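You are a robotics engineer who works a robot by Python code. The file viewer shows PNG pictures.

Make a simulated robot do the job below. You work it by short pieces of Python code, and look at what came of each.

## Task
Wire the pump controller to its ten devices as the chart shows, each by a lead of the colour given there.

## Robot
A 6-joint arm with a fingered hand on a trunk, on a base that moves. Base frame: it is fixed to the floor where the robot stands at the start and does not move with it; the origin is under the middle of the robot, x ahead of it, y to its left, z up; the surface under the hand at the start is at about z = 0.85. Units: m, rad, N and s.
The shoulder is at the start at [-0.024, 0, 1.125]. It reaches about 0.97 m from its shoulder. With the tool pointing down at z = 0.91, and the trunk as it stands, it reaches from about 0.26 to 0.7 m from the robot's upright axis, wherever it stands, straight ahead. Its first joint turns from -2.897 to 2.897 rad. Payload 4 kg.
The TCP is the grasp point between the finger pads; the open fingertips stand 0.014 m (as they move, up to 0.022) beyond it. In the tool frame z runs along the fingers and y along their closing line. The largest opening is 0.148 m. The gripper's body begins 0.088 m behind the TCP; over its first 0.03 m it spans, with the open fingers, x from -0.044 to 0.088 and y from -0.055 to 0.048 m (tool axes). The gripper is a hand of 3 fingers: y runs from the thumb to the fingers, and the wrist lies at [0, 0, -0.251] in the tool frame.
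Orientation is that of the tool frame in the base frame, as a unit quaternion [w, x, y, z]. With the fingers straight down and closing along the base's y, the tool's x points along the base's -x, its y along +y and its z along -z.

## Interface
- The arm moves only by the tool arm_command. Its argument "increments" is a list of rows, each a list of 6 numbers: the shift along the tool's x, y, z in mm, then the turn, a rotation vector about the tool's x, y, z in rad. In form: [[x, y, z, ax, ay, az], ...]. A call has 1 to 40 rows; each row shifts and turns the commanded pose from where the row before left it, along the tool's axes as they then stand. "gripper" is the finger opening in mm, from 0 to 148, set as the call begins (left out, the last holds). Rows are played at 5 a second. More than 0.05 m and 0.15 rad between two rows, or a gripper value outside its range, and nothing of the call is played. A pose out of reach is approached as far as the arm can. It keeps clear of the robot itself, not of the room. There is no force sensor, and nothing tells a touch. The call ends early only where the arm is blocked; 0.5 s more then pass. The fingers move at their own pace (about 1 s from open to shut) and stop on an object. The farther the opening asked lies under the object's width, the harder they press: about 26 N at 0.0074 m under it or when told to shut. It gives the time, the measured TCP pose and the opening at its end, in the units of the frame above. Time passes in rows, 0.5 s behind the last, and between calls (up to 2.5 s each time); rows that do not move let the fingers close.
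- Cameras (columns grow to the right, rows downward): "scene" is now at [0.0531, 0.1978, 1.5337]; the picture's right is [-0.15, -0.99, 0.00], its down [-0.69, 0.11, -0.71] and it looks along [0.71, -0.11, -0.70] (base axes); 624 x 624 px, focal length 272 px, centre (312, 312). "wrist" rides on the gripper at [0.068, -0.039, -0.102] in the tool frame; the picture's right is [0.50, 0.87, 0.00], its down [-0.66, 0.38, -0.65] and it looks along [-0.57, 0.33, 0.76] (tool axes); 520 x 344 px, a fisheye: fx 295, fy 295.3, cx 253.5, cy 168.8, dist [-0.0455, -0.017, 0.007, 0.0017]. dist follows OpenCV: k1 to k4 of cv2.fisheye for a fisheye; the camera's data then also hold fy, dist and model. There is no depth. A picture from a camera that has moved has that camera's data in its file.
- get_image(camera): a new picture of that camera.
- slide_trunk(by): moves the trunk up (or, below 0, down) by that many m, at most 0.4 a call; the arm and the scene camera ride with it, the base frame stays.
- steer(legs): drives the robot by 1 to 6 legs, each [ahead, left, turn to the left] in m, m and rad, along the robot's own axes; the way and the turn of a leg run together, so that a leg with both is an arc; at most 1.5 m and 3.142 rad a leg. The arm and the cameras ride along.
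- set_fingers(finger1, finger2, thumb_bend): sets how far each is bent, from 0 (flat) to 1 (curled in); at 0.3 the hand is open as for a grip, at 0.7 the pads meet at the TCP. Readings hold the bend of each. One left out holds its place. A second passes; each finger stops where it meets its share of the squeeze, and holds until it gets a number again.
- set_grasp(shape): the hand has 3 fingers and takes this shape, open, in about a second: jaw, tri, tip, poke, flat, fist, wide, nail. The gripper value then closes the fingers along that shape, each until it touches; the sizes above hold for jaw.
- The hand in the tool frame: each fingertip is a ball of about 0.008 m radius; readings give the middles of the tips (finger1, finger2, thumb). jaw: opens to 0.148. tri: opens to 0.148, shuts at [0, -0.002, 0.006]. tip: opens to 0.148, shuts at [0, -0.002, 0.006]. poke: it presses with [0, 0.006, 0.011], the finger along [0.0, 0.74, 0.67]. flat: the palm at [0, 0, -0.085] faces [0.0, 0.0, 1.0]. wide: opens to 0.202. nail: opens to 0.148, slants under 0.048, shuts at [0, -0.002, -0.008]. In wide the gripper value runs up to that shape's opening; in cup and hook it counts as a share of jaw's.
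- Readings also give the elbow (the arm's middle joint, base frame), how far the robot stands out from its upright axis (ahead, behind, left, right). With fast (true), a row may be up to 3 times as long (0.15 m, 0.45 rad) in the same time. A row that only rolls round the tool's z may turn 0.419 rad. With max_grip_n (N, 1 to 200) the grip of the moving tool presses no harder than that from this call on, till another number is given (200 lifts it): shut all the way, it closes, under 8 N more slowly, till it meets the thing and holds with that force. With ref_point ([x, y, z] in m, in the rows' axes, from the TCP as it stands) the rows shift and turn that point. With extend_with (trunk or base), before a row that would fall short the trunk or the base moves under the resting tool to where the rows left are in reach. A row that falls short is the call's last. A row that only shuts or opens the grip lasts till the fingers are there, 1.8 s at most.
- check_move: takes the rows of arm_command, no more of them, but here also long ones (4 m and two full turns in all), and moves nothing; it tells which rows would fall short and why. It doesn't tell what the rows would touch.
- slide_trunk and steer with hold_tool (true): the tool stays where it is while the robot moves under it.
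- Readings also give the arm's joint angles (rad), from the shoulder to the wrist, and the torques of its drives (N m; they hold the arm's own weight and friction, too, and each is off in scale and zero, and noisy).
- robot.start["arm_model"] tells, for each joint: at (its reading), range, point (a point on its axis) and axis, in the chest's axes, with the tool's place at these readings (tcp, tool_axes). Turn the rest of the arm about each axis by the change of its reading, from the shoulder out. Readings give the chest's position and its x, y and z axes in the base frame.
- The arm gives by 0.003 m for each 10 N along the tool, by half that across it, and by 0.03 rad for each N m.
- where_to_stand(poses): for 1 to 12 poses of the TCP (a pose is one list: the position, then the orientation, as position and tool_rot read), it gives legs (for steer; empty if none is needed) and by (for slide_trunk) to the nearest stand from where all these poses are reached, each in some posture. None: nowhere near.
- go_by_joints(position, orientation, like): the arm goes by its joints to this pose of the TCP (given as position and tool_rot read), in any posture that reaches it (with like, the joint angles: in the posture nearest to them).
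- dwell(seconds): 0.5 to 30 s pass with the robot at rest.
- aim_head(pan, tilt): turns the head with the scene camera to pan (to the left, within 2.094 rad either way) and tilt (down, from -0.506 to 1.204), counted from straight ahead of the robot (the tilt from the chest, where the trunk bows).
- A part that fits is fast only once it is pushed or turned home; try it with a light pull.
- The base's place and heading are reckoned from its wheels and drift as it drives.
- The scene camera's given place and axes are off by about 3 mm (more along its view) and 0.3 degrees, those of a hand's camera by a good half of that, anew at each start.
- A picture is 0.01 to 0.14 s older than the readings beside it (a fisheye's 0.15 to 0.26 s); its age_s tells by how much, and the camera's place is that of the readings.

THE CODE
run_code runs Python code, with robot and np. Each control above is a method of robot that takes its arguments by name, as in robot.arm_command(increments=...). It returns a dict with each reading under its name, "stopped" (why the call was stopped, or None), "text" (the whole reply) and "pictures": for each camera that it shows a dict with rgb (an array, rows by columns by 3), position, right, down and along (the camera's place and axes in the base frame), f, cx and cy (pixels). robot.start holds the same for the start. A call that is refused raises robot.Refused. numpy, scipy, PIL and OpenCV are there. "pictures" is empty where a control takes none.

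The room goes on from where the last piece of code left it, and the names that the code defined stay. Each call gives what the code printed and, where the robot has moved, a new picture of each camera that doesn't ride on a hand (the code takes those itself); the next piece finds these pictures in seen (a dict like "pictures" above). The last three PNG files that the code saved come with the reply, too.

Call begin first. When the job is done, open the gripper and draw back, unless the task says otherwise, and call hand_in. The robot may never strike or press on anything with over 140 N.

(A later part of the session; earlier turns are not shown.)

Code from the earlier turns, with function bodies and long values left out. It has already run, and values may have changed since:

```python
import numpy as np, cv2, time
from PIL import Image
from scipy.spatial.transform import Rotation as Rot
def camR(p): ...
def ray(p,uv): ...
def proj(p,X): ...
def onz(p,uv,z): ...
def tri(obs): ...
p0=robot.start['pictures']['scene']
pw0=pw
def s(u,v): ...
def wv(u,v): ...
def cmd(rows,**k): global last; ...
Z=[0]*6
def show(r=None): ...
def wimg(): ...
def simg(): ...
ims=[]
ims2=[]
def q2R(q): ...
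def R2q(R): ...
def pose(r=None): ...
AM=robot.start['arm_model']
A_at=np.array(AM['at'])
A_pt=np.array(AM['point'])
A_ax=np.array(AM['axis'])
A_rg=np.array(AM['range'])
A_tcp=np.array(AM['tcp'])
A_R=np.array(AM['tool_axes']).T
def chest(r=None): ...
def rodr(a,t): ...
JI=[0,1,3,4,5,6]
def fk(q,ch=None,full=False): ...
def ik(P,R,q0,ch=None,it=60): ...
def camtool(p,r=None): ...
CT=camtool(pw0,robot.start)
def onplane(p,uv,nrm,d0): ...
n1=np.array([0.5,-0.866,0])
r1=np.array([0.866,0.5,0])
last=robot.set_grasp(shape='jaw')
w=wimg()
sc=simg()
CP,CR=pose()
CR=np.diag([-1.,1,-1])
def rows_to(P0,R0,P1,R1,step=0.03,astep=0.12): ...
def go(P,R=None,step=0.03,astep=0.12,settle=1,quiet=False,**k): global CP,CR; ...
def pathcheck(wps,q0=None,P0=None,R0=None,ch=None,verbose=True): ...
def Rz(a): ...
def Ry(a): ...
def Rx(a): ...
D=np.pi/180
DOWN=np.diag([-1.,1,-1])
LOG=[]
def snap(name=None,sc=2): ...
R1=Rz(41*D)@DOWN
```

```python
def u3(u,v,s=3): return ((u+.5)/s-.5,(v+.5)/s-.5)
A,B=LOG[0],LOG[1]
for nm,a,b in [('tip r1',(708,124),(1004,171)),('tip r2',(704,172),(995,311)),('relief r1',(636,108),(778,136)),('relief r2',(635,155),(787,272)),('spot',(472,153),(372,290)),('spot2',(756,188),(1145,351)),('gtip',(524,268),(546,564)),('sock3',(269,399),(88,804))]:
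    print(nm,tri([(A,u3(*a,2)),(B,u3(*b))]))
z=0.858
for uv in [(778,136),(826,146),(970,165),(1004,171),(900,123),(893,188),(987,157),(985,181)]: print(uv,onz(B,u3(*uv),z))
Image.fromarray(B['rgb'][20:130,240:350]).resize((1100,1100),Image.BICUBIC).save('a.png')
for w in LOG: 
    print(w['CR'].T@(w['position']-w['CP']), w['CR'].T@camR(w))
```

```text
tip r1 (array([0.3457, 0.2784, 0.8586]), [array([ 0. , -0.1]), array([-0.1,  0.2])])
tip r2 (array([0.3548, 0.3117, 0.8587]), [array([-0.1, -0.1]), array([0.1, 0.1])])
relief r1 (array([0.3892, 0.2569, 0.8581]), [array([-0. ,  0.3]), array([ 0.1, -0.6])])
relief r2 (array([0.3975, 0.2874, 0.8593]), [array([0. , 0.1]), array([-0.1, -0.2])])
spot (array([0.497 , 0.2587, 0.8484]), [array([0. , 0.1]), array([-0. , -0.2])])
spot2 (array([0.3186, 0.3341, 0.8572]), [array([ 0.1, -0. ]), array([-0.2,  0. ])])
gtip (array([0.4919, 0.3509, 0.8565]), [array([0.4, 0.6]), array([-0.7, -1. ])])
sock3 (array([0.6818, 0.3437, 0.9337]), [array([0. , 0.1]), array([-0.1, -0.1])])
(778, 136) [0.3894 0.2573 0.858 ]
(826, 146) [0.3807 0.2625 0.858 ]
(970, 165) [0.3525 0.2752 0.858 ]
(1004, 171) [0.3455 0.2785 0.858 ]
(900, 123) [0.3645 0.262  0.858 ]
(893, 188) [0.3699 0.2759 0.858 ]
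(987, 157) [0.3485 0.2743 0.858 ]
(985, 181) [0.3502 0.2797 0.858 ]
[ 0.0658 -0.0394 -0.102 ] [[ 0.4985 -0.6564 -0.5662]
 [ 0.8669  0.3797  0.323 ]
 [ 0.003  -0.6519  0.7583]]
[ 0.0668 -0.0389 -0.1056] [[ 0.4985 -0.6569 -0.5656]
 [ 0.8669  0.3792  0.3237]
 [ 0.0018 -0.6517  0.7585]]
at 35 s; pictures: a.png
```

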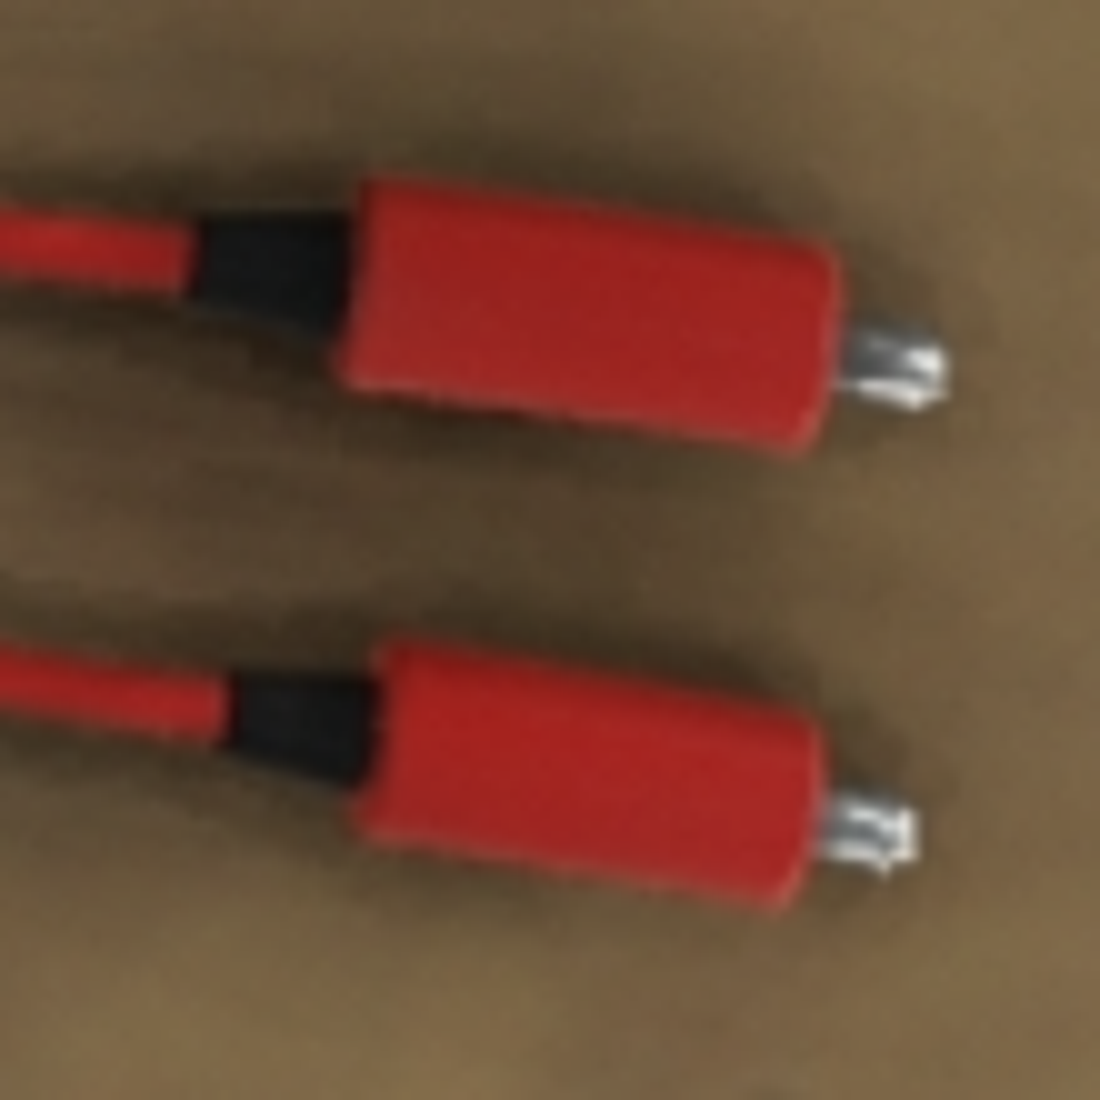

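```python
TH=11.2*D
Nv=np.array([np.cos(TH),np.sin(TH),0]);Tv=np.array([-np.sin(TH),np.cos(TH),0]);UP=np.array([0,0,1.])
def W(n,t,z): return n*Nv+t*Tv+z*UP
def ntz(P): return np.array([P@Nv,P@Tv,P[2]])
def Rtool(psi,tau,e=1,roll=0):
    f=np.array([np.cos(psi),np.sin(psi),0]); z=np.sin(tau)*f-np.cos(tau)*UP; x=e*(np.cos(tau)*f+np.sin(tau)*UP)
    return Rot.from_rotvec(f*roll).as_matrix()@np.array([x,np.cross(z,x),z]).T
Rs=Rtool(TH-10*D,35*D,-1)
wps=[(W(0.5,0.2,1.05),Rs)]+[(W(0.63,t,1.0),Rs) for t in (0.33,0.2,0.07,-0.06,-0.19)]
ok,_=pathcheck(wps)
if ok:
    go(CP+[0,0,0.08])
    go(*wps[0])
    ims=[]
    for wp in wps[1:]:
        go(*wp,settle=4); ims.append(snap()['rgb'])
    ims.append(ims[0]*0)
    Image.fromarray(np.vstack([np.hstack(ims[:3]),np.hstack(ims[3:])])).save('a.png')
```

```text
wp [0.4516 0.2933 1.05  ] q [-0.75  0.25  0.    1.98 -1.03  0.56 -0.04] err 0.0000 jump 0.24
wp [0.5539 0.4461 1.    ] q [-0.81  0.74  0.    1.27 -0.81  0.73 -0.27] err 0.0000 jump 0.13
wp [0.5792 0.3186 1.    ] q [-0.62  0.57  0.    1.57 -0.88  0.52 -0.3 ] err 0.0000 jump 0.08
wp [0.6044 0.191  1.    ] q [-0.38  0.47  0.    1.73 -0.83  0.33 -0.51] err 0.0000 jump 0.06
wp [0.6297 0.0635 1.    ] q [-0.12  0.45  0.    1.75 -0.34  0.21 -1.16] err 0.0000 jump 0.19
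wp [ 0.6549 -0.064   1.    ] q [ 0.13  0.51  0.    1.65  0.39  0.27 -2.06] err 0.0000 jump 0.21
at [0.4011 0.2803 1.0096] err mm [ 1.1  0.3 -0.4] rot mrad [-1.2 -2.6 -2.5] j [-0.609, 0.38, 0.0, 1.724, -0.098, 0.932, -1.62]
at [0.4505 0.2941 1.0499] err mm [-1.1  0.8 -0.1] rot mrad [ 2.2 -0.4 -1.4] j [-0.75, 0.251, 0.0, 1.976, -1.021, 0.559, -0.045]
at [0.5538 0.4463 0.9989] err mm [-0.1  0.2 -1.1] rot mrad [-0.3 -0.4 -0.1] j [-0.81, 0.749, 0.0, 1.264, -0.805, 0.731, -0.276]
snap 2 cam in tool [ 0.066  -0.0399 -0.1003]
at [0.5781 0.3203 0.999 ] err mm [-1.1  1.7 -1. ] rot mrad [-0.3 -0.4 -0.1] j [-0.62, 0.571, 0.0, 1.574, -0.881, 0.52, -0.295]
snap 3 cam in tool [ 0.0674 -0.04   -0.1006]
at [0.6021 0.1902 1.0002] err mm [-2.3 -0.8  0.2] rot mrad [ 1.6 -0.4  0.5] j [-0.382, 0.471, 0.0, 1.733, -0.829, 0.333, -0.499]
snap 4 cam in tool [ 0.0666 -0.0376 -0.1006]
at [0.6281 0.0648 1.0018] err mm [-1.6  1.3  1.8] rot mrad [-0.3 -0.4 -0.1] j [-0.122, 0.447, 0.0, 1.754, -0.342, 0.211, -1.162]
snap 5 cam in tool [ 0.0667 -0.0409 -0.0996]
at [ 0.6538 -0.0632  0.9997] err mm [-1.1  0.8 -0.3] rot mrad [-0.3 -0.4 -0.1] j [0.126, 0.506, 0.0, 1.651, 0.382, 0.265, -2.053]
snap 6 cam in tool [ 0.067  -0.0394 -0.1013]
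at 48 s; pictures: scene, a.png
```

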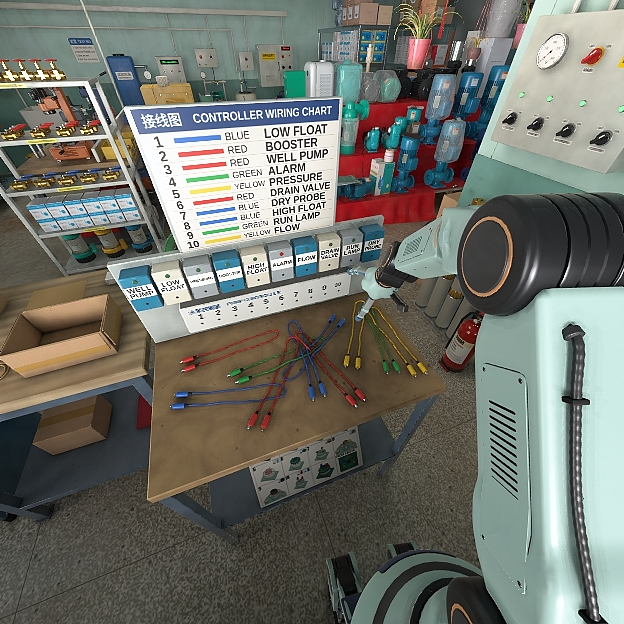

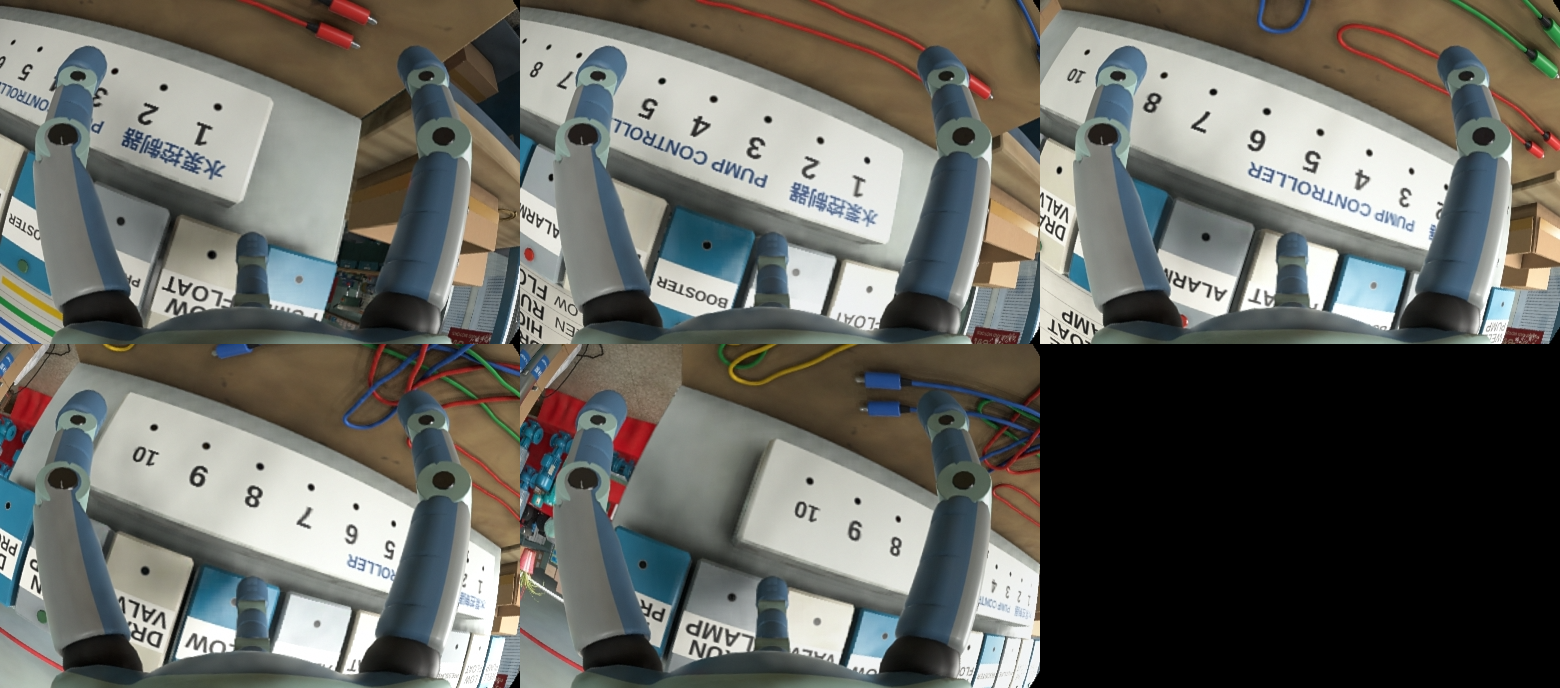

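```python
Rs=Rtool(TH-45*D,25*D,-1)
Rs=Rz(-45*D)@Rtool(TH,25*D,-1)
wps=[(W(0.62,t,1.08),Rs) for t in (-0.15,-0.02,0.11,0.24,0.37)]
ok,_=pathcheck(wps)
if ok:
    ims=[]
    for wp in wps:
        go(*wp,settle=4); ims.append(snap()['rgb'])
    ims.append(ims[0]*0)
    Image.fromarray(np.vstack([np.hstack(ims[:3]),np.hstack(ims[3:])])).save('a.png')
print(tri([(LOG[2],(218,106)),(LOG[3],(346,160))]),tri([(LOG[5],(154,83)),(LOG[6],(289,137))]))
print(tri([(LOG[2],(212,255)),(LOG[3],(349,289))]),tri([(LOG[5],(145,227)),(LOG[6],(297,277))]))
```

```text
wp [ 0.6373 -0.0267  1.08  ] q [-0.06  0.47  0.    1.39 -0.36  0.83 -0.72] err 0.0000 jump 0.41
wp [0.6121 0.1008 1.08  ] q [-0.3   0.47  0.    1.41 -0.48  0.91 -0.44] err 0.0000 jump 0.06
wp [0.5868 0.2283 1.08  ] q [-0.53  0.55  0.    1.28 -0.53  1.05 -0.23] err 0.0000 jump 0.05
wp [0.5616 0.3559 1.08  ] q [-0.72  0.73  0.    0.97 -0.54  1.26 -0.12] err 0.0000 jump 0.08
wp [0.5363 0.4834 1.08  ] q [-0.88  1.07  0.    0.35 -0.52  1.59 -0.13] err 0.0201 jump 0.23
(array([0.6664, 0.4426, 0.9302]), [array([ 0. , -0.1]), array([-0. ,  0.1])]) (array([0.7547, 0.0009, 0.9321]), [array([-0.3,  0.7]), array([ 0.3, -0.7])])
(array([0.6587, 0.4767, 1.047 ]), [array([ 0.4, -1.2]), array([-0.3,  1.1])]) (array([0.7455, 0.0402, 1.0474]), [array([-0.1,  0.2]), array([ 0.1, -0.2])])
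at 48 s; pictures: none, as the robot has not moved
```

```python
wps=[(W(0.62,t,1.08),Rs) for t in (-0.15,-0.02,0.11,0.22)]+[(W(0.58,0.32,1.08),Rs)]
ok,_=pathcheck(wps)
if ok:
    ims=[]
    for wp in wps:
        go(*wp,settle=4,astep=0.06); ims.append(snap()['rgb'])
    ims.append(ims[0]*0)
    Image.fromarray(np.vstack([np.hstack(ims[:3]),np.hstack(ims[3:])])).save('a.png')
```

```text
wp [ 0.6373 -0.0267  1.08  ] q [-0.06  0.47  0.    1.39 -0.36  0.83 -0.72] err 0.0000 jump 0.41
wp [0.6121 0.1008 1.08  ] q [-0.3   0.47  0.    1.41 -0.48  0.91 -0.44] err 0.0000 jump 0.06
wp [0.5868 0.2283 1.08  ] q [-0.53  0.55  0.    1.28 -0.53  1.05 -0.23] err 0.0000 jump 0.05
wp [0.5655 0.3362 1.08  ] q [-0.69  0.7   0.    1.04 -0.54  1.22 -0.13] err 0.0000 jump 0.08
wp [0.5068 0.4266 1.08  ] q [-0.86  0.78  0.    0.9  -0.55  1.35 -0.01] err 0.0000 jump 0.05
at [ 0.6365 -0.0265  1.0806] err mm [-0.8  0.2  0.6] rot mrad [-1.  -1.6  1.5] j [-0.061, 0.466, 0.0, 1.393, -0.367, 0.826, -0.717]
snap 7 cam in tool [ 0.0673 -0.0381 -0.1009]
at [0.6119 0.1005 1.0779] err mm [-0.2 -0.3 -2.1] rot mrad [-1.  -1.6  1.5] j [-0.3, 0.468, 0.0, 1.407, -0.48, 0.906, -0.436]
snap 8 cam in tool [ 0.0677 -0.038  -0.1017]
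at [0.5868 0.2287 1.0805] err mm [-0.   0.4  0.5] rot mrad [-1.  -1.6  1.5] j [-0.529, 0.548, 0.0, 1.278, -0.531, 1.056, -0.23]
snap 9 cam in tool [ 0.0681 -0.0383 -0.1012]
at [0.5656 0.3364 1.0809] err mm [0.1 0.2 0.9] rot mrad [ 0.4 -2.   3.8] j [-0.696, 0.695, 0.0, 1.033, -0.539, 1.223, -0.131]
snap 10 cam in tool [ 0.0671 -0.0379 -0.1021]
at [0.5052 0.4253 1.0811] err mm [-1.6 -1.3  1.1] rot mrad [-1.  -1.6  1.5] j [-0.864, 0.773, 0.0, 0.911, -0.552, 1.346, -0.007]
snap 11 cam in tool [ 0.0661 -0.039  -0.1004]
at 58 s; pictures: scene, a.png
```

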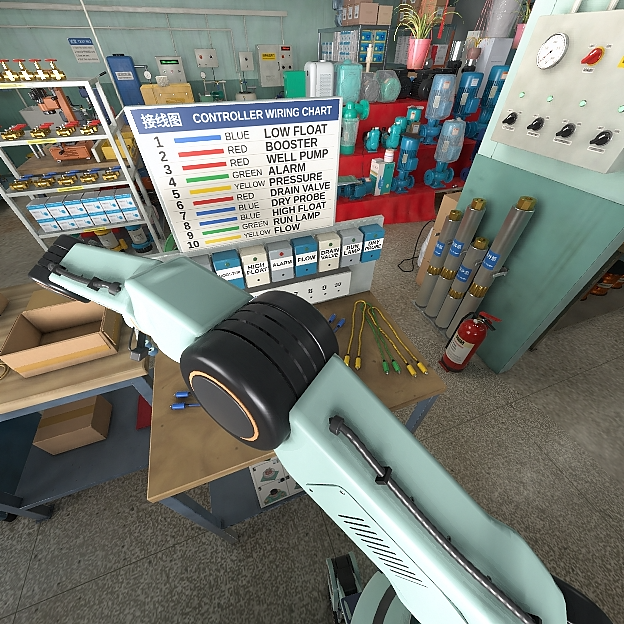

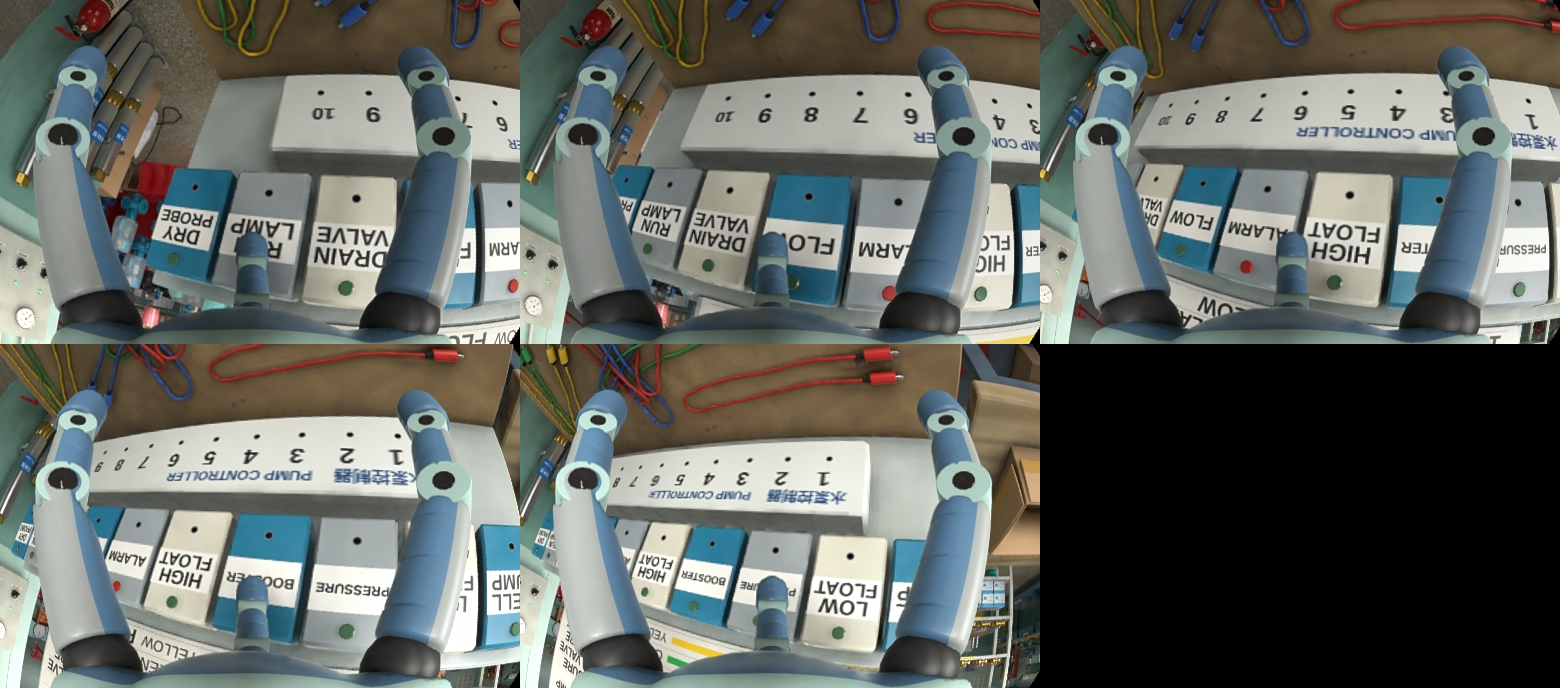

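```python
from scipy.optimize import least_squares
from scipy import ndimage as ndi
DEV=['WELL PUMP','LOW FLOAT','PRESSURE','BOOSTER','HIGH FLOAT','ALARM','FLOW','DRAIN VALVE','RUN LAMP','DRY PROBE']
def sockets(par):
    th,n0,t1,p1,z1,n2,t2,p2,z2=par
    N_=np.array([np.cos(th),np.sin(th),0]);T_=np.array([-np.sin(th),np.cos(th),0])
    return np.array([n0*N_+(t1-i*p1)*T_+z1*UP for i in range(10)]+[n2*N_+(t2-i*p2)*T_+z2*UP for i in range(10)])
PAR=np.array([TH,0.740,0.305,0.05,0.931,0.739,0.414,0.074,1.047])
def findhole(w,X,rad=9,thr=0.55):
    uv=proj(w,X)
    if not(8<uv[0]<512 and 8<uv[1]<336): return None
    g=w['rgb'].astype(float).max(2)
    dist=np.linalg.norm(X-w['position']); rp=0.0032/dist*295
    x0,y0=int(round(uv[0])),int(round(uv[1]));R_=int(rad+2*rp+2)
    xa,xb,ya,yb=max(0,x0-R_),min(520,x0+R_+1),max(0,y0-R_),min(344,y0+R_+1)
    sub=g[ya:yb,xa:xb]; bg=np.percentile(sub,65)
    lab,n=ndi.label(sub<bg*thr);best=None
    cosv=abs((X-w['position'])@Nv)/dist; ea=np.pi*rp*rp*cosv
    for l in range(1,n+1):
        m=lab==l; ys,xs=np.nonzero(m)
        if xs.min()==0 or ys.min()==0 or xs.max()==sub.shape[1]-1 or ys.max()==sub.shape[0]-1: continue
        if not 0.45*ea<m.sum()<1.8*ea: continue
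        md=ndi.binary_dilation(m,iterations=1); lo=sub[m].min(); wt=np.clip((bg*0.85-sub)/(bg*0.85-lo),0,0.8)*md
        yy,xx=np.mgrid[ya:yb,xa:xb]; c=np.array([(wt*xx).sum(),(wt*yy).sum()])/wt.sum()
        d=np.linalg.norm(c-uv)
        if d<rad and (best is None or d<best[0]): best=(d,c,m.sum()/ea)
    return best
def collect(idx,S,rad):
    OB=[]
    for i in idx:
        for k in range(20):
            if np.linalg.norm(S[k]-LOG[i]['position'])>0.42: continue
            b=findhole(LOG[i],S[k],rad)
            if b: OB.append((i,k,b[1],b[2]))
    return OB
idx=list(range(0,12))
OB=collect(idx,sockets(PAR),6); print(len(OB),np.median([o[3] for o in OB]))
def camfix(w,he,dp=np.zeros(6)):
    R=camR(w); d=dict(w); R2=Rot.from_rotvec(dp[3:]).as_matrix()@R@Rot.from_rotvec(he[3:]).as_matrix()
    d['position']=w['position']+R@he[:3]+dp[:3]; d['right'],d['down'],d['along']=R2.T; return d
def ba(OB,idx):
    def res(x):
        S=sockets(x[:9]);he=x[9:15];r=[he[:3]/0.002,he[3:]/0.003]
        for j,i in enumerate(idx):
            dp=x[15+6*j:21+6*j];c=camfix(LOG[i],he,dp);o=[a for a in OB if a[0]==i]
            r+=[dp[:3]/0.0007,dp[3:]/0.0015]
            if o: r.append(((proj(c,S[[a[1] for a in o]])-np.array([a[2] for a in o]))/0.25).ravel())
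        return np.concatenate(r)
    so=least_squares(res,np.r_[PAR,np.zeros(6+6*len(idx))],loss='soft_l1',x_scale=0.001); return so
so=ba(OB,idx);x=so.x;print(x[:9],x[0]/D,'he',x[9:15]*1000);print(x[15:].reshape(-1,6)*1000);print('rms',np.sqrt(np.mean(so.fun**2)))
PAR=x[:9];S=sockets(PAR);he=x[9:15]
for k in range(20):
    o=[(camfix(LOG[a[0]],he,x[15+6*idx.index(a[0]):][:6]),a[2]) for a in OB if a[1]==k]
    if len(o)>1: print(k,len(o),np.round(ntz(tri(o)[0]-S[k])*1000,1))
Image.fromarray(np.hstack([LOG[9]['rgb'][170:230,280:340],LOG[3]['rgb'][215:275,157:217],LOG[3]['rgb'][70:130,165:225]])).resize((1500,500),Image.BICUBIC).save('a.png')
```

```text
104 1.0005307139401487
[0.2015 0.7375 0.302  0.05   0.9354 0.7372 0.4101 0.074  1.0505] 11.542399596953203 he [ 1.2473  2.4765 -1.7915 -1.9943  0.6616  0.5139]
[[ 0.3491 -0.011  -0.4284 -0.5307 -0.1452  0.0998]
 [-0.0746 -0.2968 -1.1176 -0.5344  1.0755 -0.3488]
 [ 0.1553 -0.0563  0.107   0.2393 -0.1248 -0.6706]
 [-0.3639 -0.113   1.3446  1.0739 -0.3106 -0.2925]
 [-0.2058 -0.2274 -0.1139 -1.0834  0.1278 -0.1881]
 [-0.4968  0.1423  0.9314  0.3881 -0.186  -0.452 ]
 [-0.0398 -0.1869 -0.0745  0.3854  0.2583 -0.1487]
 [-0.1004  0.2041  0.5231  0.009  -0.8715  0.2644]
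 [ 0.7482  0.038  -0.3571  0.7536 -0.265  -0.3766]
 [ 0.1207  0.1113 -0.0912 -0.8974  0.6478  0.9445]
 [-0.067  -0.1932 -0.9721 -1.6106 -0.0918  1.2322]
 [ 0.1127  0.8966  0.5181  0.3714 -0.4151  0.7423]]
rms 0.3754545689296281
0 5 [ 0. -0. -0.]
1 5 [-0.1  0.   0. ]
2 7 [-0.1 -0.   0. ]
3 7 [ 0.1  0.  -0. ]
4 6 [-0.1  0.   0. ]
5 7 [ 0. -0.  0.]
6 8 [-0. -0. -0.]
7 7 [ 0.1  0.  -0. ]
8 5 [-0.  0.  0.]
9 5 [-0.  0. -0.]
11 3 [ 0.2 -0.  -0.1]
12 6 [-0.1  0.   0.1]
13 4 [-0.1  0.   0. ]
14 4 [0. 0. 0.]
15 8 [ 0.1 -0.  -0. ]
16 4 [-0.  0. -0.]
17 6 [-0.1  0.  -0. ]
18 3 [ 0.1 -0.1 -0. ]
19 3 [-0.1  0.1  0.1]
at 58 s; pictures: a.png
```

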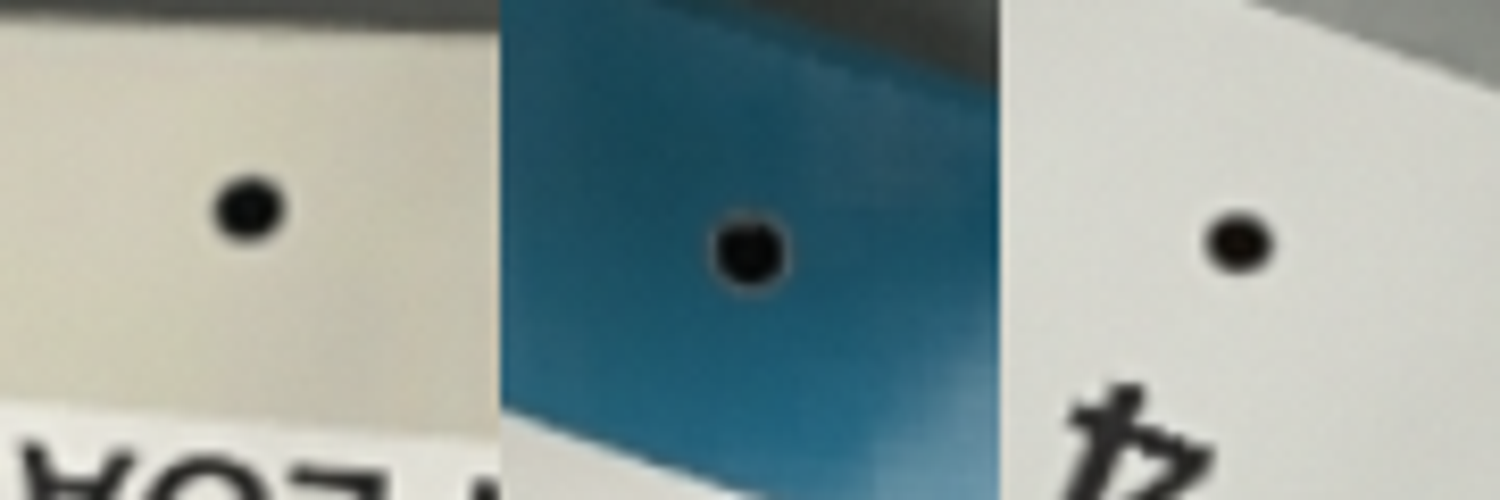

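```python
TH=PAR[0];Nv=np.array([np.cos(TH),np.sin(TH),0]);Tv=np.array([-np.sin(TH),np.cos(TH),0])
for j,i in enumerate(idx):
    c=camfix(LOG[i],he,x[15+6*j:21+6*j]);w=LOG[i];P,R=pose(w['r']);Pf,Rf=fk(np.array(w['r']['joint angles']),chest(w['r']))
    print(i,'cmd',np.round(w['CR'].T@(c['position']-w['CP'])*1000,1),'read',np.round(R.T@(c['position']-P)*1000,1),'fk',np.round(Rf.T@(c['position']-Pf)*1000,1),w['r']['chest position'])
go(W(0.45,0.1,1.25),Rz(TH)@DOWN)
for k in range(2):
    last=robot.slide_trunk(by=-0.1); print(last['position'],last['tool_rot'],last['chest position'],last['chest axes'],last['joint angles'],last['trunk travel left (down, up)'],last['stands out'],last['robot x, y, heading'])
print(last['text'])
```

```text
0 cmd [  65.5  -38.2 -104.5] read [  66.7  -38.5 -105.2] fk [  68.   -39.3 -105. ] [-0.0538, 0.0008, 1.1301]
1 cmd [  67.1  -37.6 -107.5] read [  68.6  -39.4 -105.1] fk [  68.3  -39.1 -104.2] [-0.054, 0.0005, 1.1301]
2 cmd [  66.6  -38.3 -102.5] read [  65.8  -38.5 -103.3] fk [  66.9  -38.6 -104.2] [-0.0539, 0.0007, 1.1301]
3 cmd [  68.4  -36.9 -104.6] read [  67.   -38.6 -104.9] fk [  66.9  -38.7 -104. ] [-0.054, 0.0007, 1.1301]
4 cmd [  68.7  -37.3 -105. ] read [  66.9  -36.4 -103.6] fk [  67.2  -38.2 -103.8] [-0.054, 0.0007, 1.1301]
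5 cmd [  66.8  -38.  -106. ] read [  66.6  -39.3 -103.6] fk [  67.7  -38.9 -103.6] [-0.0539, 0.0007, 1.1301]
6 cmd [  68.2  -37.3 -104.6] read [  67.1  -38.1 -104.2] fk [  67.9  -39.2 -103.9] [-0.054, 0.0007, 1.1301]
7 cmd [  67.9  -37.  -105.2] read [  67.3  -36.6 -104.4] fk [  66.8  -37.8 -104.1] [-0.054, 0.0007, 1.1301]
8 cmd [  68.4  -36.6 -102.1] read [  67.3  -36.1 -104.1] fk [  66.8  -37.9 -103.7] [-0.054, 0.0007, 1.1301]
9 cmd [  68.3  -36.6 -104.4] read [  68.2  -36.7 -104.1] fk [  67.4  -37.7 -103.1] [-0.054, 0.0007, 1.1301]
10 cmd [  67.1  -36.9 -104.8] read [  67.5  -36.7 -104.2] fk [  67.6  -37.4 -104. ] [-0.0539, 0.0007, 1.1301]
11 cmd [  66.5  -38.9 -105.2] read [  66.3  -36.8 -104.1] fk [  67.4  -37.4 -102.9] [-0.054, 0.0007, 1.1301]
at [0.4191 0.1888 1.2522] err mm [-1.8  0.8  2.2] rot mrad [ 2.4 -3.8  2.9] j [-0.45, 0.141, 0.0, 1.344, -0.058, 1.531, -1.326]
[0.4208, 0.1886, 1.1507] [0.002, -0.102, 0.995, 0.0] [-0.067, -0.0009, 1.0298] [[0.9822, 0.0, -0.1879], [0.0, 1.0, 0.0], [0.1879, 0.0, 0.9822]] [-0.461, 0.133, 0.0, 1.283, -0.084, 1.552, -1.321] [-0.175, 0.142] [0.494, 0.313, 0.346, 0.26] [0.0011, -0.0013, -0.001]
[0.419, 0.1894, 1.0522] [0.003, -0.102, 0.995, 0.001] [-0.057, 0.0004, 0.929] [[0.9741, 0.0, -0.2263], [0.0, 1.0, 0.0], [0.2263, 0.0, 0.9741]] [-0.496, 0.066, 0.0, 1.319, -0.108, 1.548, -1.288] [-0.075, 0.242] [0.493, 0.317, 0.346, 0.26] [0.0011, -0.0013, -0.001]
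time_s: 64.7
position: [0.419, 0.1894, 1.0522]
tool_rot: [0.003, -0.102, 0.995, 0.001]
finger_gap: 0.1479
shape: jaw
bend: [0.3, 0.3, 0.3]
fingertips: [[0.0709, 0.0415, 0.0064], [-0.0705, 0.0408, 0.0059], [0.0005, -0.0821, 0.0053]]
joint angles: [-0.496, 0.066, 0.0, 1.319, -0.108, 1.548, -1.288]
joint torques: [-1.16, -14.08, 0.32, -7.39, 0.11, -0.04, 0.02]
elbow: [0.1104, 0.0309, 1.2688]
trunk travel left (down, up): [-0.075, 0.242]
robot x, y, heading: [0.0011, -0.0013, -0.001]
stands out: [0.493, 0.317, 0.346, 0.26]
chest position: [-0.057, 0.0004, 0.929]
chest axes: [[0.9741, 0.0, -0.2263], [0.0, 1.0, 0.0], [0.2263, 0.0, 0.9741]]
head pan, tilt: [-0.15, 0.777]
at 65 s; pictures: scene
```

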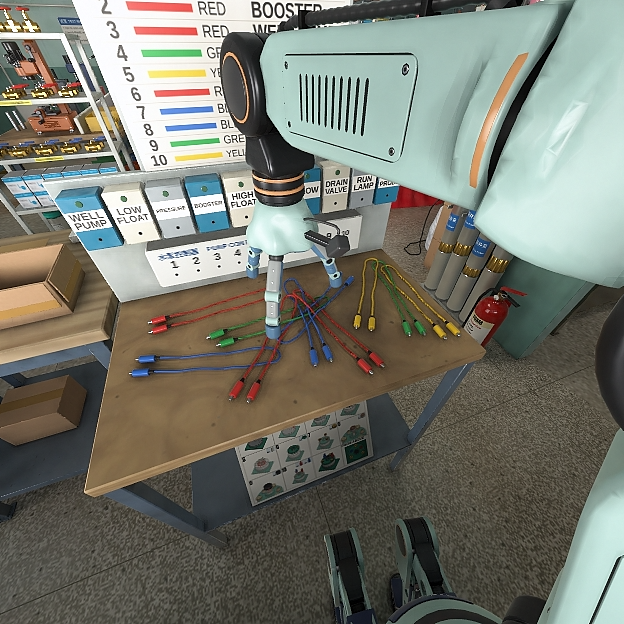

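```python
CP,CR=pose(); CR=Rz(TH)@DOWN
Pf,Rf=fk(np.array(last['joint angles'])); print(Pf,CP)
CP=W(0.45,0.1,1.05)
PL0={'R1a':((362,1128),(425,1107)),'R1b':((366,1163),(432,1141)),'G1a':((551,1182),(613,1158)),'G1b':((582,1210),(646,1188)),
'B1a':((332,1260),(406,1255)),'B1b':((320,1306),(394,1301)),'R2a':((633,1394),(668,1326)),'R2b':((690,1401),(719,1328)),
'B2a':((893,1281),(882,1213)),'B2b':((940,1268),(918,1203)),'R3a':((1066,1308),(1020,1250)),'R3b':((1100,1283),(1058,1230)),
'B3a':((981,936),(953,972)),'B3b':((1019,953),(991,990)),'Y1a':((1023,1152),(1033,1092)),'Y1b':((1071,1159),(1074,1098)),
'G2a':((1188,1174),(1177,1115)),'G2b':((1237,1172),(1210,1117)),'Y2a':((1302,1187),(1270,1130)),'Y2b':((1345,1175),(1309,1122))}
PL={}
for k,(a,b) in PL0.items():
    a=onz(p0,s(*a),0.8575);b=onz(p0,s(*b),0.8575);d=a-b
    PL[k]=((a+b)/2,np.arctan2(d[1],d[0])); print(k,ntz((a+b)/2),round(np.arctan2(d[1],d[0])/D%360),round(np.linalg.norm(d),3))
CHS={0:(np.array([-0.054,0.0007,1.1301]),Ry(0.1326)),-0.1:(np.array([-0.067,0,1.0298]),Ry(0.189)),-0.2:(np.array([-0.057,0,0.929]),Ry(0.2283))}
def iksol(P,R,ch):
    az=np.arctan2(P[1]-ch[0][1],P[0]-ch[0][0]);best=None
    for j7 in(-2,0,2):
        q,e=ik(P,R,[-az,0.4,0,1.3,0,1.0,j7],ch)
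        if best is None or e<best[1]-1e-4 or (e<1e-4 and q[5]>0>best[0][5]):best=(q,e)
    return best
for h in(-0.1,-0.2):
  for off in(np.zeros(3),W(0.05,0.08,0)):
    ch=(CHS[h][0]+off,CHS[h][1]);print('h',h,off)
    for k in(0,4,9,10,14,19):
        q,e=iksol(S[k]-0.025*Nv,Rtool(TH,40*D),ch);print('  S',k,np.round(q,2),round(e,3))
    print('  picks',[(k,round(iksol(c,Rtool(a,38*D),ch)[1],3)) for k,(c,a) in PL.items() if iksol(c,Rtool(a,38*D),ch)[1]>1e-3])
```

```text
[0.4193 0.1894 1.053 ] [0.419  0.1894 1.0522]
R1a [0.6769 0.3667 0.8575] 106 0.046
R1b [0.6432 0.3641 0.8575] 106 0.046
G1a [0.5813 0.2403 0.8575] 108 0.046
G1b [0.5494 0.2228 0.8575] 104 0.046
B1a [0.5614 0.387  0.8575] 86 0.049
B1b [0.5293 0.3952 0.8575] 86 0.048
R2a [0.4257 0.2213 0.8575] 152 0.046
R2b [0.4111 0.1899 0.8575] 156 0.048
B2a [0.448  0.0538 0.8575] 180 0.052
B2b [0.4464 0.024  0.8575] 187 0.052
R3a [ 0.39   -0.0355  0.8575] 204 0.049
R3b [ 0.3963 -0.0657  0.8575] 202 0.046
B3a [ 0.6865 -0.1072  0.8575] 320 0.051
B3b [ 0.6561 -0.1295  0.8575] 319 0.051
Y1a [ 0.5087 -0.0811  0.8575] 158 0.056
Y1b [ 0.4919 -0.1098  0.8575] 162 0.056
G2a [ 0.4511 -0.1794  0.8575] 169 0.052
G2b [ 0.4406 -0.2077  0.8575] 182 0.049
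Y2a [ 0.4144 -0.2439  0.8575] 184 0.05
Y2b [ 0.4113 -0.2773  0.8575] 187 0.048
h -0.1 [0. 0. 0.]
  S 0 [-0.69  0.78  0.    1.02 -0.69  0.65  2.46] 0.0
  S 4 [-0.38  0.56  0.    1.38 -0.47  0.36  2.1 ] 0.0
  S 9 [0.06 0.59 0.   1.31 0.45 0.41 0.96] 0.0
  S 10 [-0.85  0.95  0.    0.42 -0.56  1.09  2.28] 0.022
  S 14 [-0.41  0.47  0.    1.21 -0.33  0.62  1.95] 0.0
  S 19 [0.24 0.62 0.   0.91 0.43 0.82 0.95] 0.0
  picks [('R1a', np.float64(0.034)), ('B3a', np.float64(0.022)), ('B3b', np.float64(0.029))]
h -0.1 [0.033  0.0884 0.    ]
  S 0 [-0.61  0.54  0.    1.46 -0.85  0.45  2.61] 0.0
  S 4 [-0.24  0.42  0.    1.64 -0.27  0.21  1.84] 0.0
  S 9 [0.22 0.54 0.   1.42 0.74 0.45 0.58] 0.0
  S 10 [-0.8   0.61  0.    1.03 -0.66  0.84  2.43] 0.0
  S 14 [-0.28  0.29  0.    1.49 -0.18  0.49  1.75] 0.0
  S 19 [0.4  0.61 0.   0.95 0.57 0.87 0.74] 0.0
  picks [('B3a', np.float64(0.029)), ('B3b', np.float64(0.024))]
h -0.2 [0. 0. 0.]
  S 0 [-0.74  0.66  0.    0.9  -0.62  0.85  2.32] 0.0
  S 4 [-0.41  0.41  0.    1.29 -0.37  0.57  1.98] 0.0
  S 9 [0.07 0.43 0.   1.23 0.32 0.6  1.11] 0.0
  S 10 [-0.91  0.95  0.    0.1  -0.55  1.36  2.14] 0.054
  S 14 [-0.45  0.39  0.    0.99 -0.3   0.88  1.88] 0.0
  S 19 [0.26 0.6  0.   0.59 0.37 1.11 1.08] 0.0
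  picks [('R1a', np.float64(0.036))]
h -0.2 [0.033  0.0884 0.    ]
  S 0 [-0.65  0.39  0.    1.36 -0.68  0.64  2.4 ] 0.0
  S 4 [-0.26  0.24  0.    1.55 -0.19  0.44  1.74] 0.0
  S 9 [0.24 0.37 0.   1.33 0.56 0.63 0.8 ] 0.0
  S 10 [-0.85  0.58  0.    0.75 -0.61  1.11  2.28] 0.0
  S 14 [-0.3   0.18  0.    1.3  -0.17  0.74  1.72] 0.0
  S 19 [0.43 0.58 0.   0.66 0.51 1.14 0.89] 0.0
  picks []
at 65 s; pictures: none, as the robot has not moved
```

```python
p1=seen['scene']
last=robot.aim_head(pan=-0.15,tilt=1.2)
p2=simg(); Image.fromarray(p2['rgb']).resize((1248,1248),Image.LANCZOS).save('a.png')
print(tri([(p0,(402,545)),(p1,(414,518))]),tri([(p0,(340,556)),(p1,(342,532))]))
print('table leg foot',ntz(onz(p1,(220,538),0)),ntz(onz(p1,(393,470),0)))
print('poster',ntz(tri([(p0,(260,508)),(p1,(252,505))])[0]))
```

```text
(array([0.0956, 0.0836, 1.0299]), [array([-16.7, -14.2]), array([29.5, 22.8])]) (array([0.0539, 0.2137, 1.5917]), [array([75. , 17.7]), array([-15.2,  -3.3])])
table leg foot [0.3684 0.4567 0.    ] [ 0.3424 -0.2821  0.    ]
poster [0.3629 0.2932 0.2801]
at 66 s; pictures: scene, a.png
```

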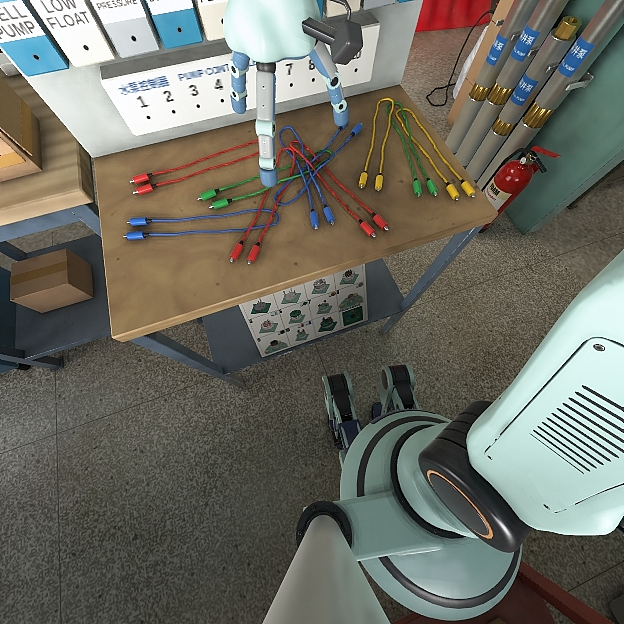

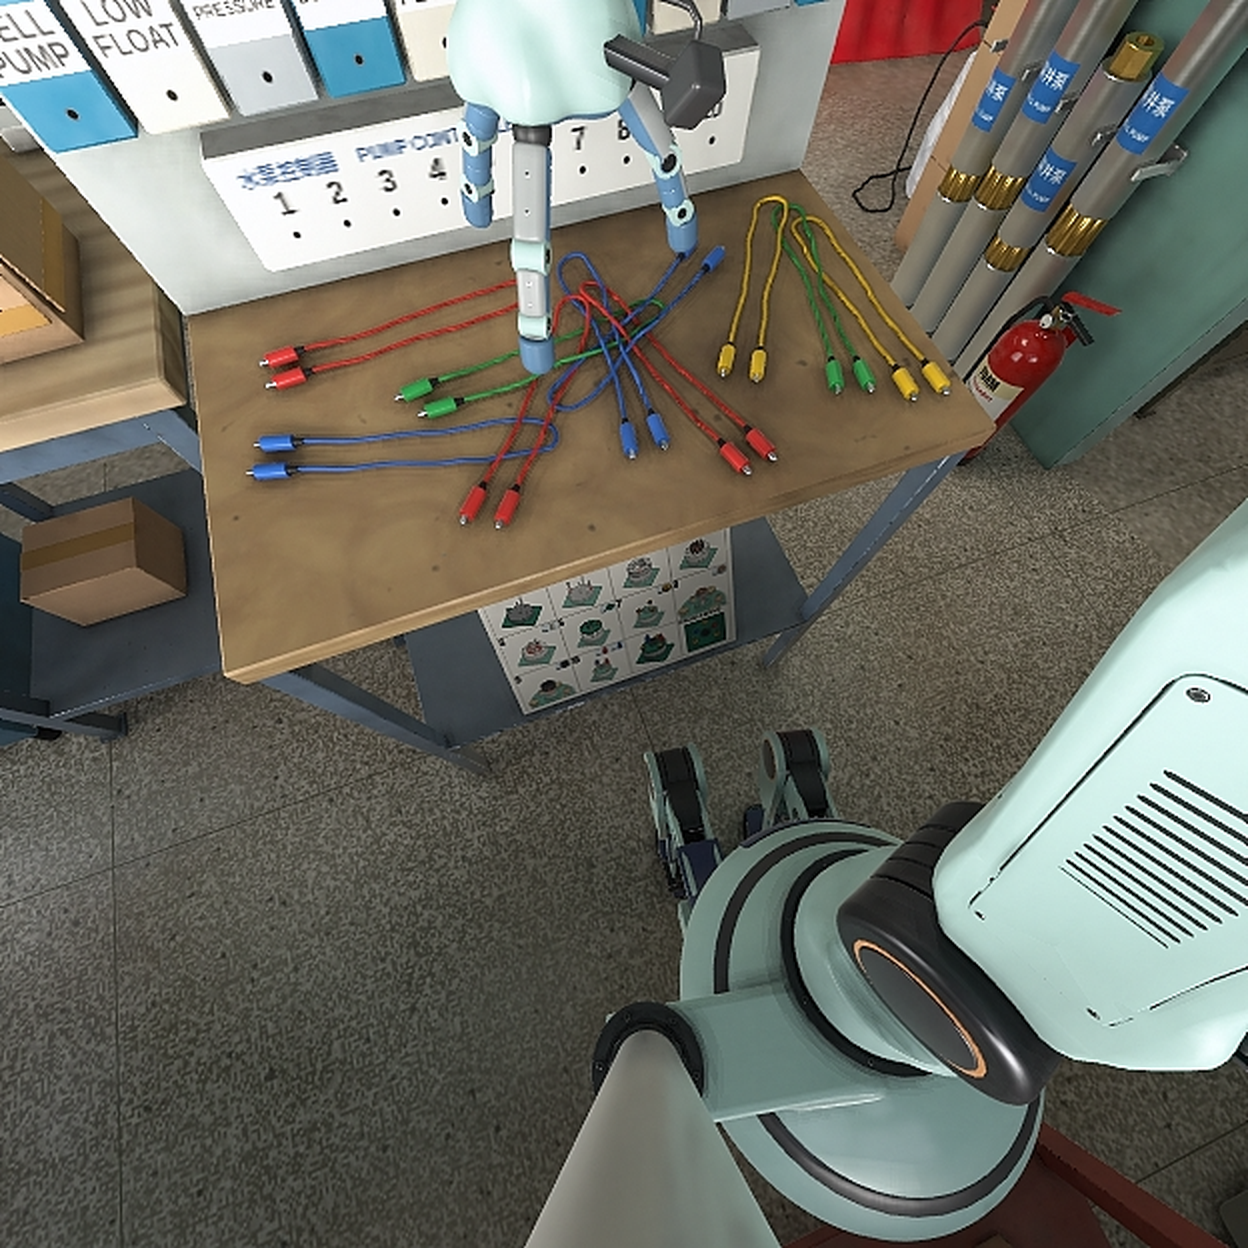

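```python
print('knee',ntz(onz(p2,(400,367),0.45)),ntz(onz(p2,(337,374),0.45)))
last=robot.steer(legs=[[0.023,0.086,0],[0,0,float(TH)]]); print(last['text'])
def resync():
    global CP,CR
    Pf,Rf=fk(np.array(last['joint angles'])); P,R=pose(); CP=(2*Pf+P)/3; CR=Rf@Rot.from_rotvec(0.5*Rot.from_matrix(Rf.T@R).as_rotvec()).as_matrix(); print('resync',CP,np.round((Pf-P)*1000,1))
resync()
last=robot.aim_head(pan=-0.25,tilt=0.55)
wps=[(W(0.55,0.25,1.08),Rz(-45*D)@Rtool(TH,25*D,-1))]
pathcheck(wps)
```

```text
knee [ 0.1403 -0.1208  0.45  ] [0.1879 0.0709 0.45  ]
time_s: 68.2
position: [0.3979, 0.3538, 1.0509]
tool_rot: [0.002, -0.2, 0.98, 0.001]
finger_gap: 0.1479
shape: jaw
bend: [0.3, 0.3, 0.3]
fingertips: [[0.0709, 0.0415, 0.0064], [-0.0705, 0.0408, 0.0059], [0.0005, -0.0821, 0.0053]]
joint angles: [-0.494, 0.068, 0.0, 1.321, -0.108, 1.546, -1.292]
joint torques: [-1.29, -15.25, 0.43, -7.23, 0.15, 0.02, -0.01]
elbow: [0.1228, 0.137, 1.2713]
trunk travel left (down, up): [-0.075, 0.242]
robot x, y, heading: [0.02, 0.0865, 0.201]
stands out: [0.494, 0.316, 0.342, 0.26]
chest position: [-0.0328, 0.0746, 0.928]
chest axes: [[0.9547, 0.1926, -0.2266], [-0.1978, 0.9802, -0.0002], [0.2221, 0.045, 0.974]]
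head pan, tilt: [-0.15, 1.201]
resync [0.3976 0.3537 1.0503] [-0.4 -0.1 -0.9]
wp [0.4889 0.355  1.08  ] q [-0.6   0.2   0.    1.12 -0.55  1.53 -0.22] err 0.0000 jump 0.12
at 70 s; pictures: scene
```

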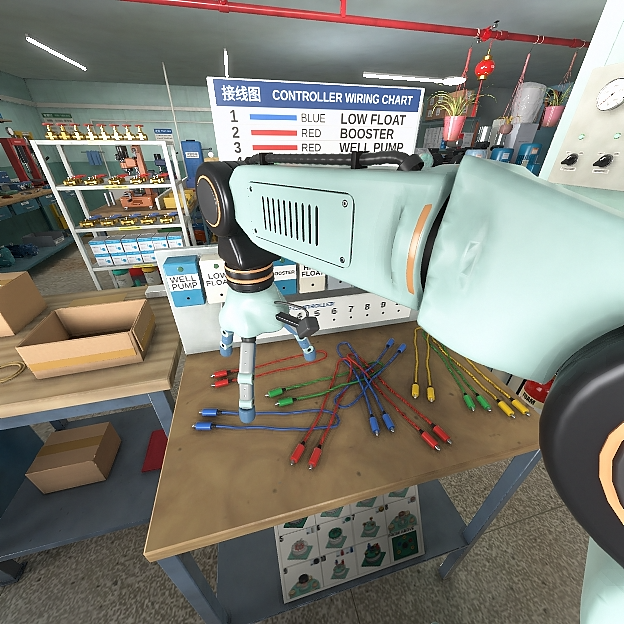

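```python
Ra=Rz(-45*D)@Rtool(TH,25*D,-1)
Rb=Rtool(TH,50*D,-1)@Rz(-30*D)
Rc=Rtool(TH,50*D,-1)@Rz(60*D)
Rd=Rtool(TH,50*D,-1)@Rz(120*D)
Re=Rtool(TH,55*D,1)
Rf_=Rtool(TH,55*D,1)@Rz(30*D)
wps=[(W(0.58,0.28,1.08),Ra),(W(0.62,0.1,1.08),Ra),(W(0.62,-0.08,1.08),Ra),(W(0.62,0.0,1.03),Rtool(TH,35*D,-1)),(W(0.63,0.1,1.06),Rc),(W(0.63,0.15,1.06),Rd),(W(0.64,0.25,1.08),Re),(W(0.64,0.1,1.04),Re),(W(0.64,-0.08,1.08),Re),(W(0.64,0.05,1.08),Rf_)]
ok,_=pathcheck(wps)
i0=len(LOG)
if ok:
    ims=[]
    for wp in wps:
        go(*wp,settle=4,astep=0.1); ims.append(snap()['rgb'])
    ims+=[ims[0]*0]*2
    Image.fromarray(np.vstack([np.hstack(ims[i:i+3]) for i in(0,3,6,9)])).save('a.png')
```

```text
wp [0.5122 0.3904 1.08  ] q [-0.61  0.36  0.    0.88 -0.56  1.62 -0.25] err 0.0000 jump 0.12
wp [0.5875 0.222  1.08  ] q [-0.22  0.24  0.    1.02 -0.42  1.42 -0.57] err 0.0000 jump 0.06
wp [0.6235 0.0457 1.08  ] q [ 0.19  0.23  0.    1.03 -0.21  1.29 -0.95] err 0.0000 jump 0.07
wp [0.6075 0.1241 1.03  ] q [ 0.2   0.01  0.    1.56  0.22  0.75 -1.87] err 0.0000 jump 0.18
wp [0.5973 0.224  1.06  ] q [-0.06 -0.1   0.    1.75 -0.14  0.4  -0.37] err 0.0000 jump 0.26
wp [0.5872 0.273  1.06  ] q [-0.2  -0.08  0.    1.73 -0.43  0.44  1.01] err 0.0000 jump 0.16
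wp [0.577 0.373 1.08 ] q [-0.46 -0.01  0.    1.64 -0.91  0.55  2.59] err 0.0000 jump 0.18
wp [0.607 0.226 1.04 ] q [-0.06 -0.09  0.    1.84 -0.26  0.21  1.85] err 0.0000 jump 0.25
wp [0.6431 0.0497 1.08  ] q [ 0.43 -0.02  0.    1.65  0.89  0.53  0.58] err 0.0000 jump 0.35
wp [0.6171 0.177  1.08  ] q [ 0.08 -0.11  0.    1.75  0.25  0.32  1.82] err 0.0000 jump 0.32
at [0.5132 0.3883 1.0808] err mm [ 1.  -2.1  0.8] rot mrad [ 3.4 -0.4 -3.2] j [-0.611, 0.353, 0.0, 0.883, -0.557, 1.616, -0.248]
snap 12 cam in tool [ 0.0677 -0.038  -0.1012]
at [0.5891 0.2232 1.0794] err mm [ 1.6  1.2 -0.6] rot mrad [ 3.4 -0.4 -3.2] j [-0.222, 0.239, 0.0, 1.021, -0.414, 1.421, -0.562]
snap 13 cam in tool [ 0.0675 -0.0392 -0.1028]
at [0.6249 0.0455 1.0787] err mm [ 1.4 -0.2 -1.3] rot mrad [ 3.4 -0.4 -3.2] j [0.194, 0.232, 0.0, 1.033, -0.204, 1.293, -0.946]
snap 14 cam in tool [ 0.067  -0.0381 -0.1013]
at [0.6077 0.1242 1.0303] err mm [0.2 0.1 0.3] rot mrad [-4.3 -0.  -1.2] j [0.195, 0.014, 0.0, 1.559, 0.204, 0.752, -1.854]
snap 15 cam in tool [ 0.0666 -0.0385 -0.1007]
at [0.599  0.2233 1.0614] err mm [ 1.7 -0.7  1.4] rot mrad [-6.3 -0.2  2.4] j [-0.063, -0.101, 0.0, 1.745, -0.143, 0.403, -0.37]
snap 16 cam in tool [ 0.0683 -0.0396 -0.1028]
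at [0.5884 0.2724 1.058 ] err mm [ 1.2 -0.6 -2. ] rot mrad [-6.7 -3.2  3.6] j [-0.204, -0.084, 0.0, 1.733, -0.44, 0.436, 1.012]
snap 17 cam in tool [ 0.0685 -0.0384 -0.1035]
at [0.5784 0.3733 1.0792] err mm [ 1.4  0.3 -0.8] rot mrad [-6.1  0.6  0.9] j [-0.466, -0.003, 0.0, 1.641, -0.918, 0.553, 2.59]
snap 18 cam in tool [ 0.0673 -0.0387 -0.1013]
at [0.6065 0.2268 1.0397] err mm [-0.5  0.8 -0.3] rot mrad [-7.   0.5  2.7] j [-0.063, -0.087, 0.0, 1.84, -0.291, 0.213, 1.873]
snap 19 cam in tool [ 0.0683 -0.0382 -0.1023]
at [0.6431 0.047  1.0804] err mm [ 0.  -2.7  0.4] rot mrad [-7.8  0.4 -0. ] j [0.436, -0.019, 0.0, 1.655, 0.883, 0.529, 0.581]
snap 20 cam in tool [ 0.0685 -0.0395 -0.1021]
at [0.6191 0.1783 1.0805] err mm [2.  1.3 0.5] rot mrad [-1.7 -2.5 -0.8] j [0.08, -0.108, 0.0, 1.751, 0.234, 0.321, 1.84]
snap 21 cam in tool [ 0.0677 -0.0387 -0.1016]
at 96 s; pictures: scene, a.png
```

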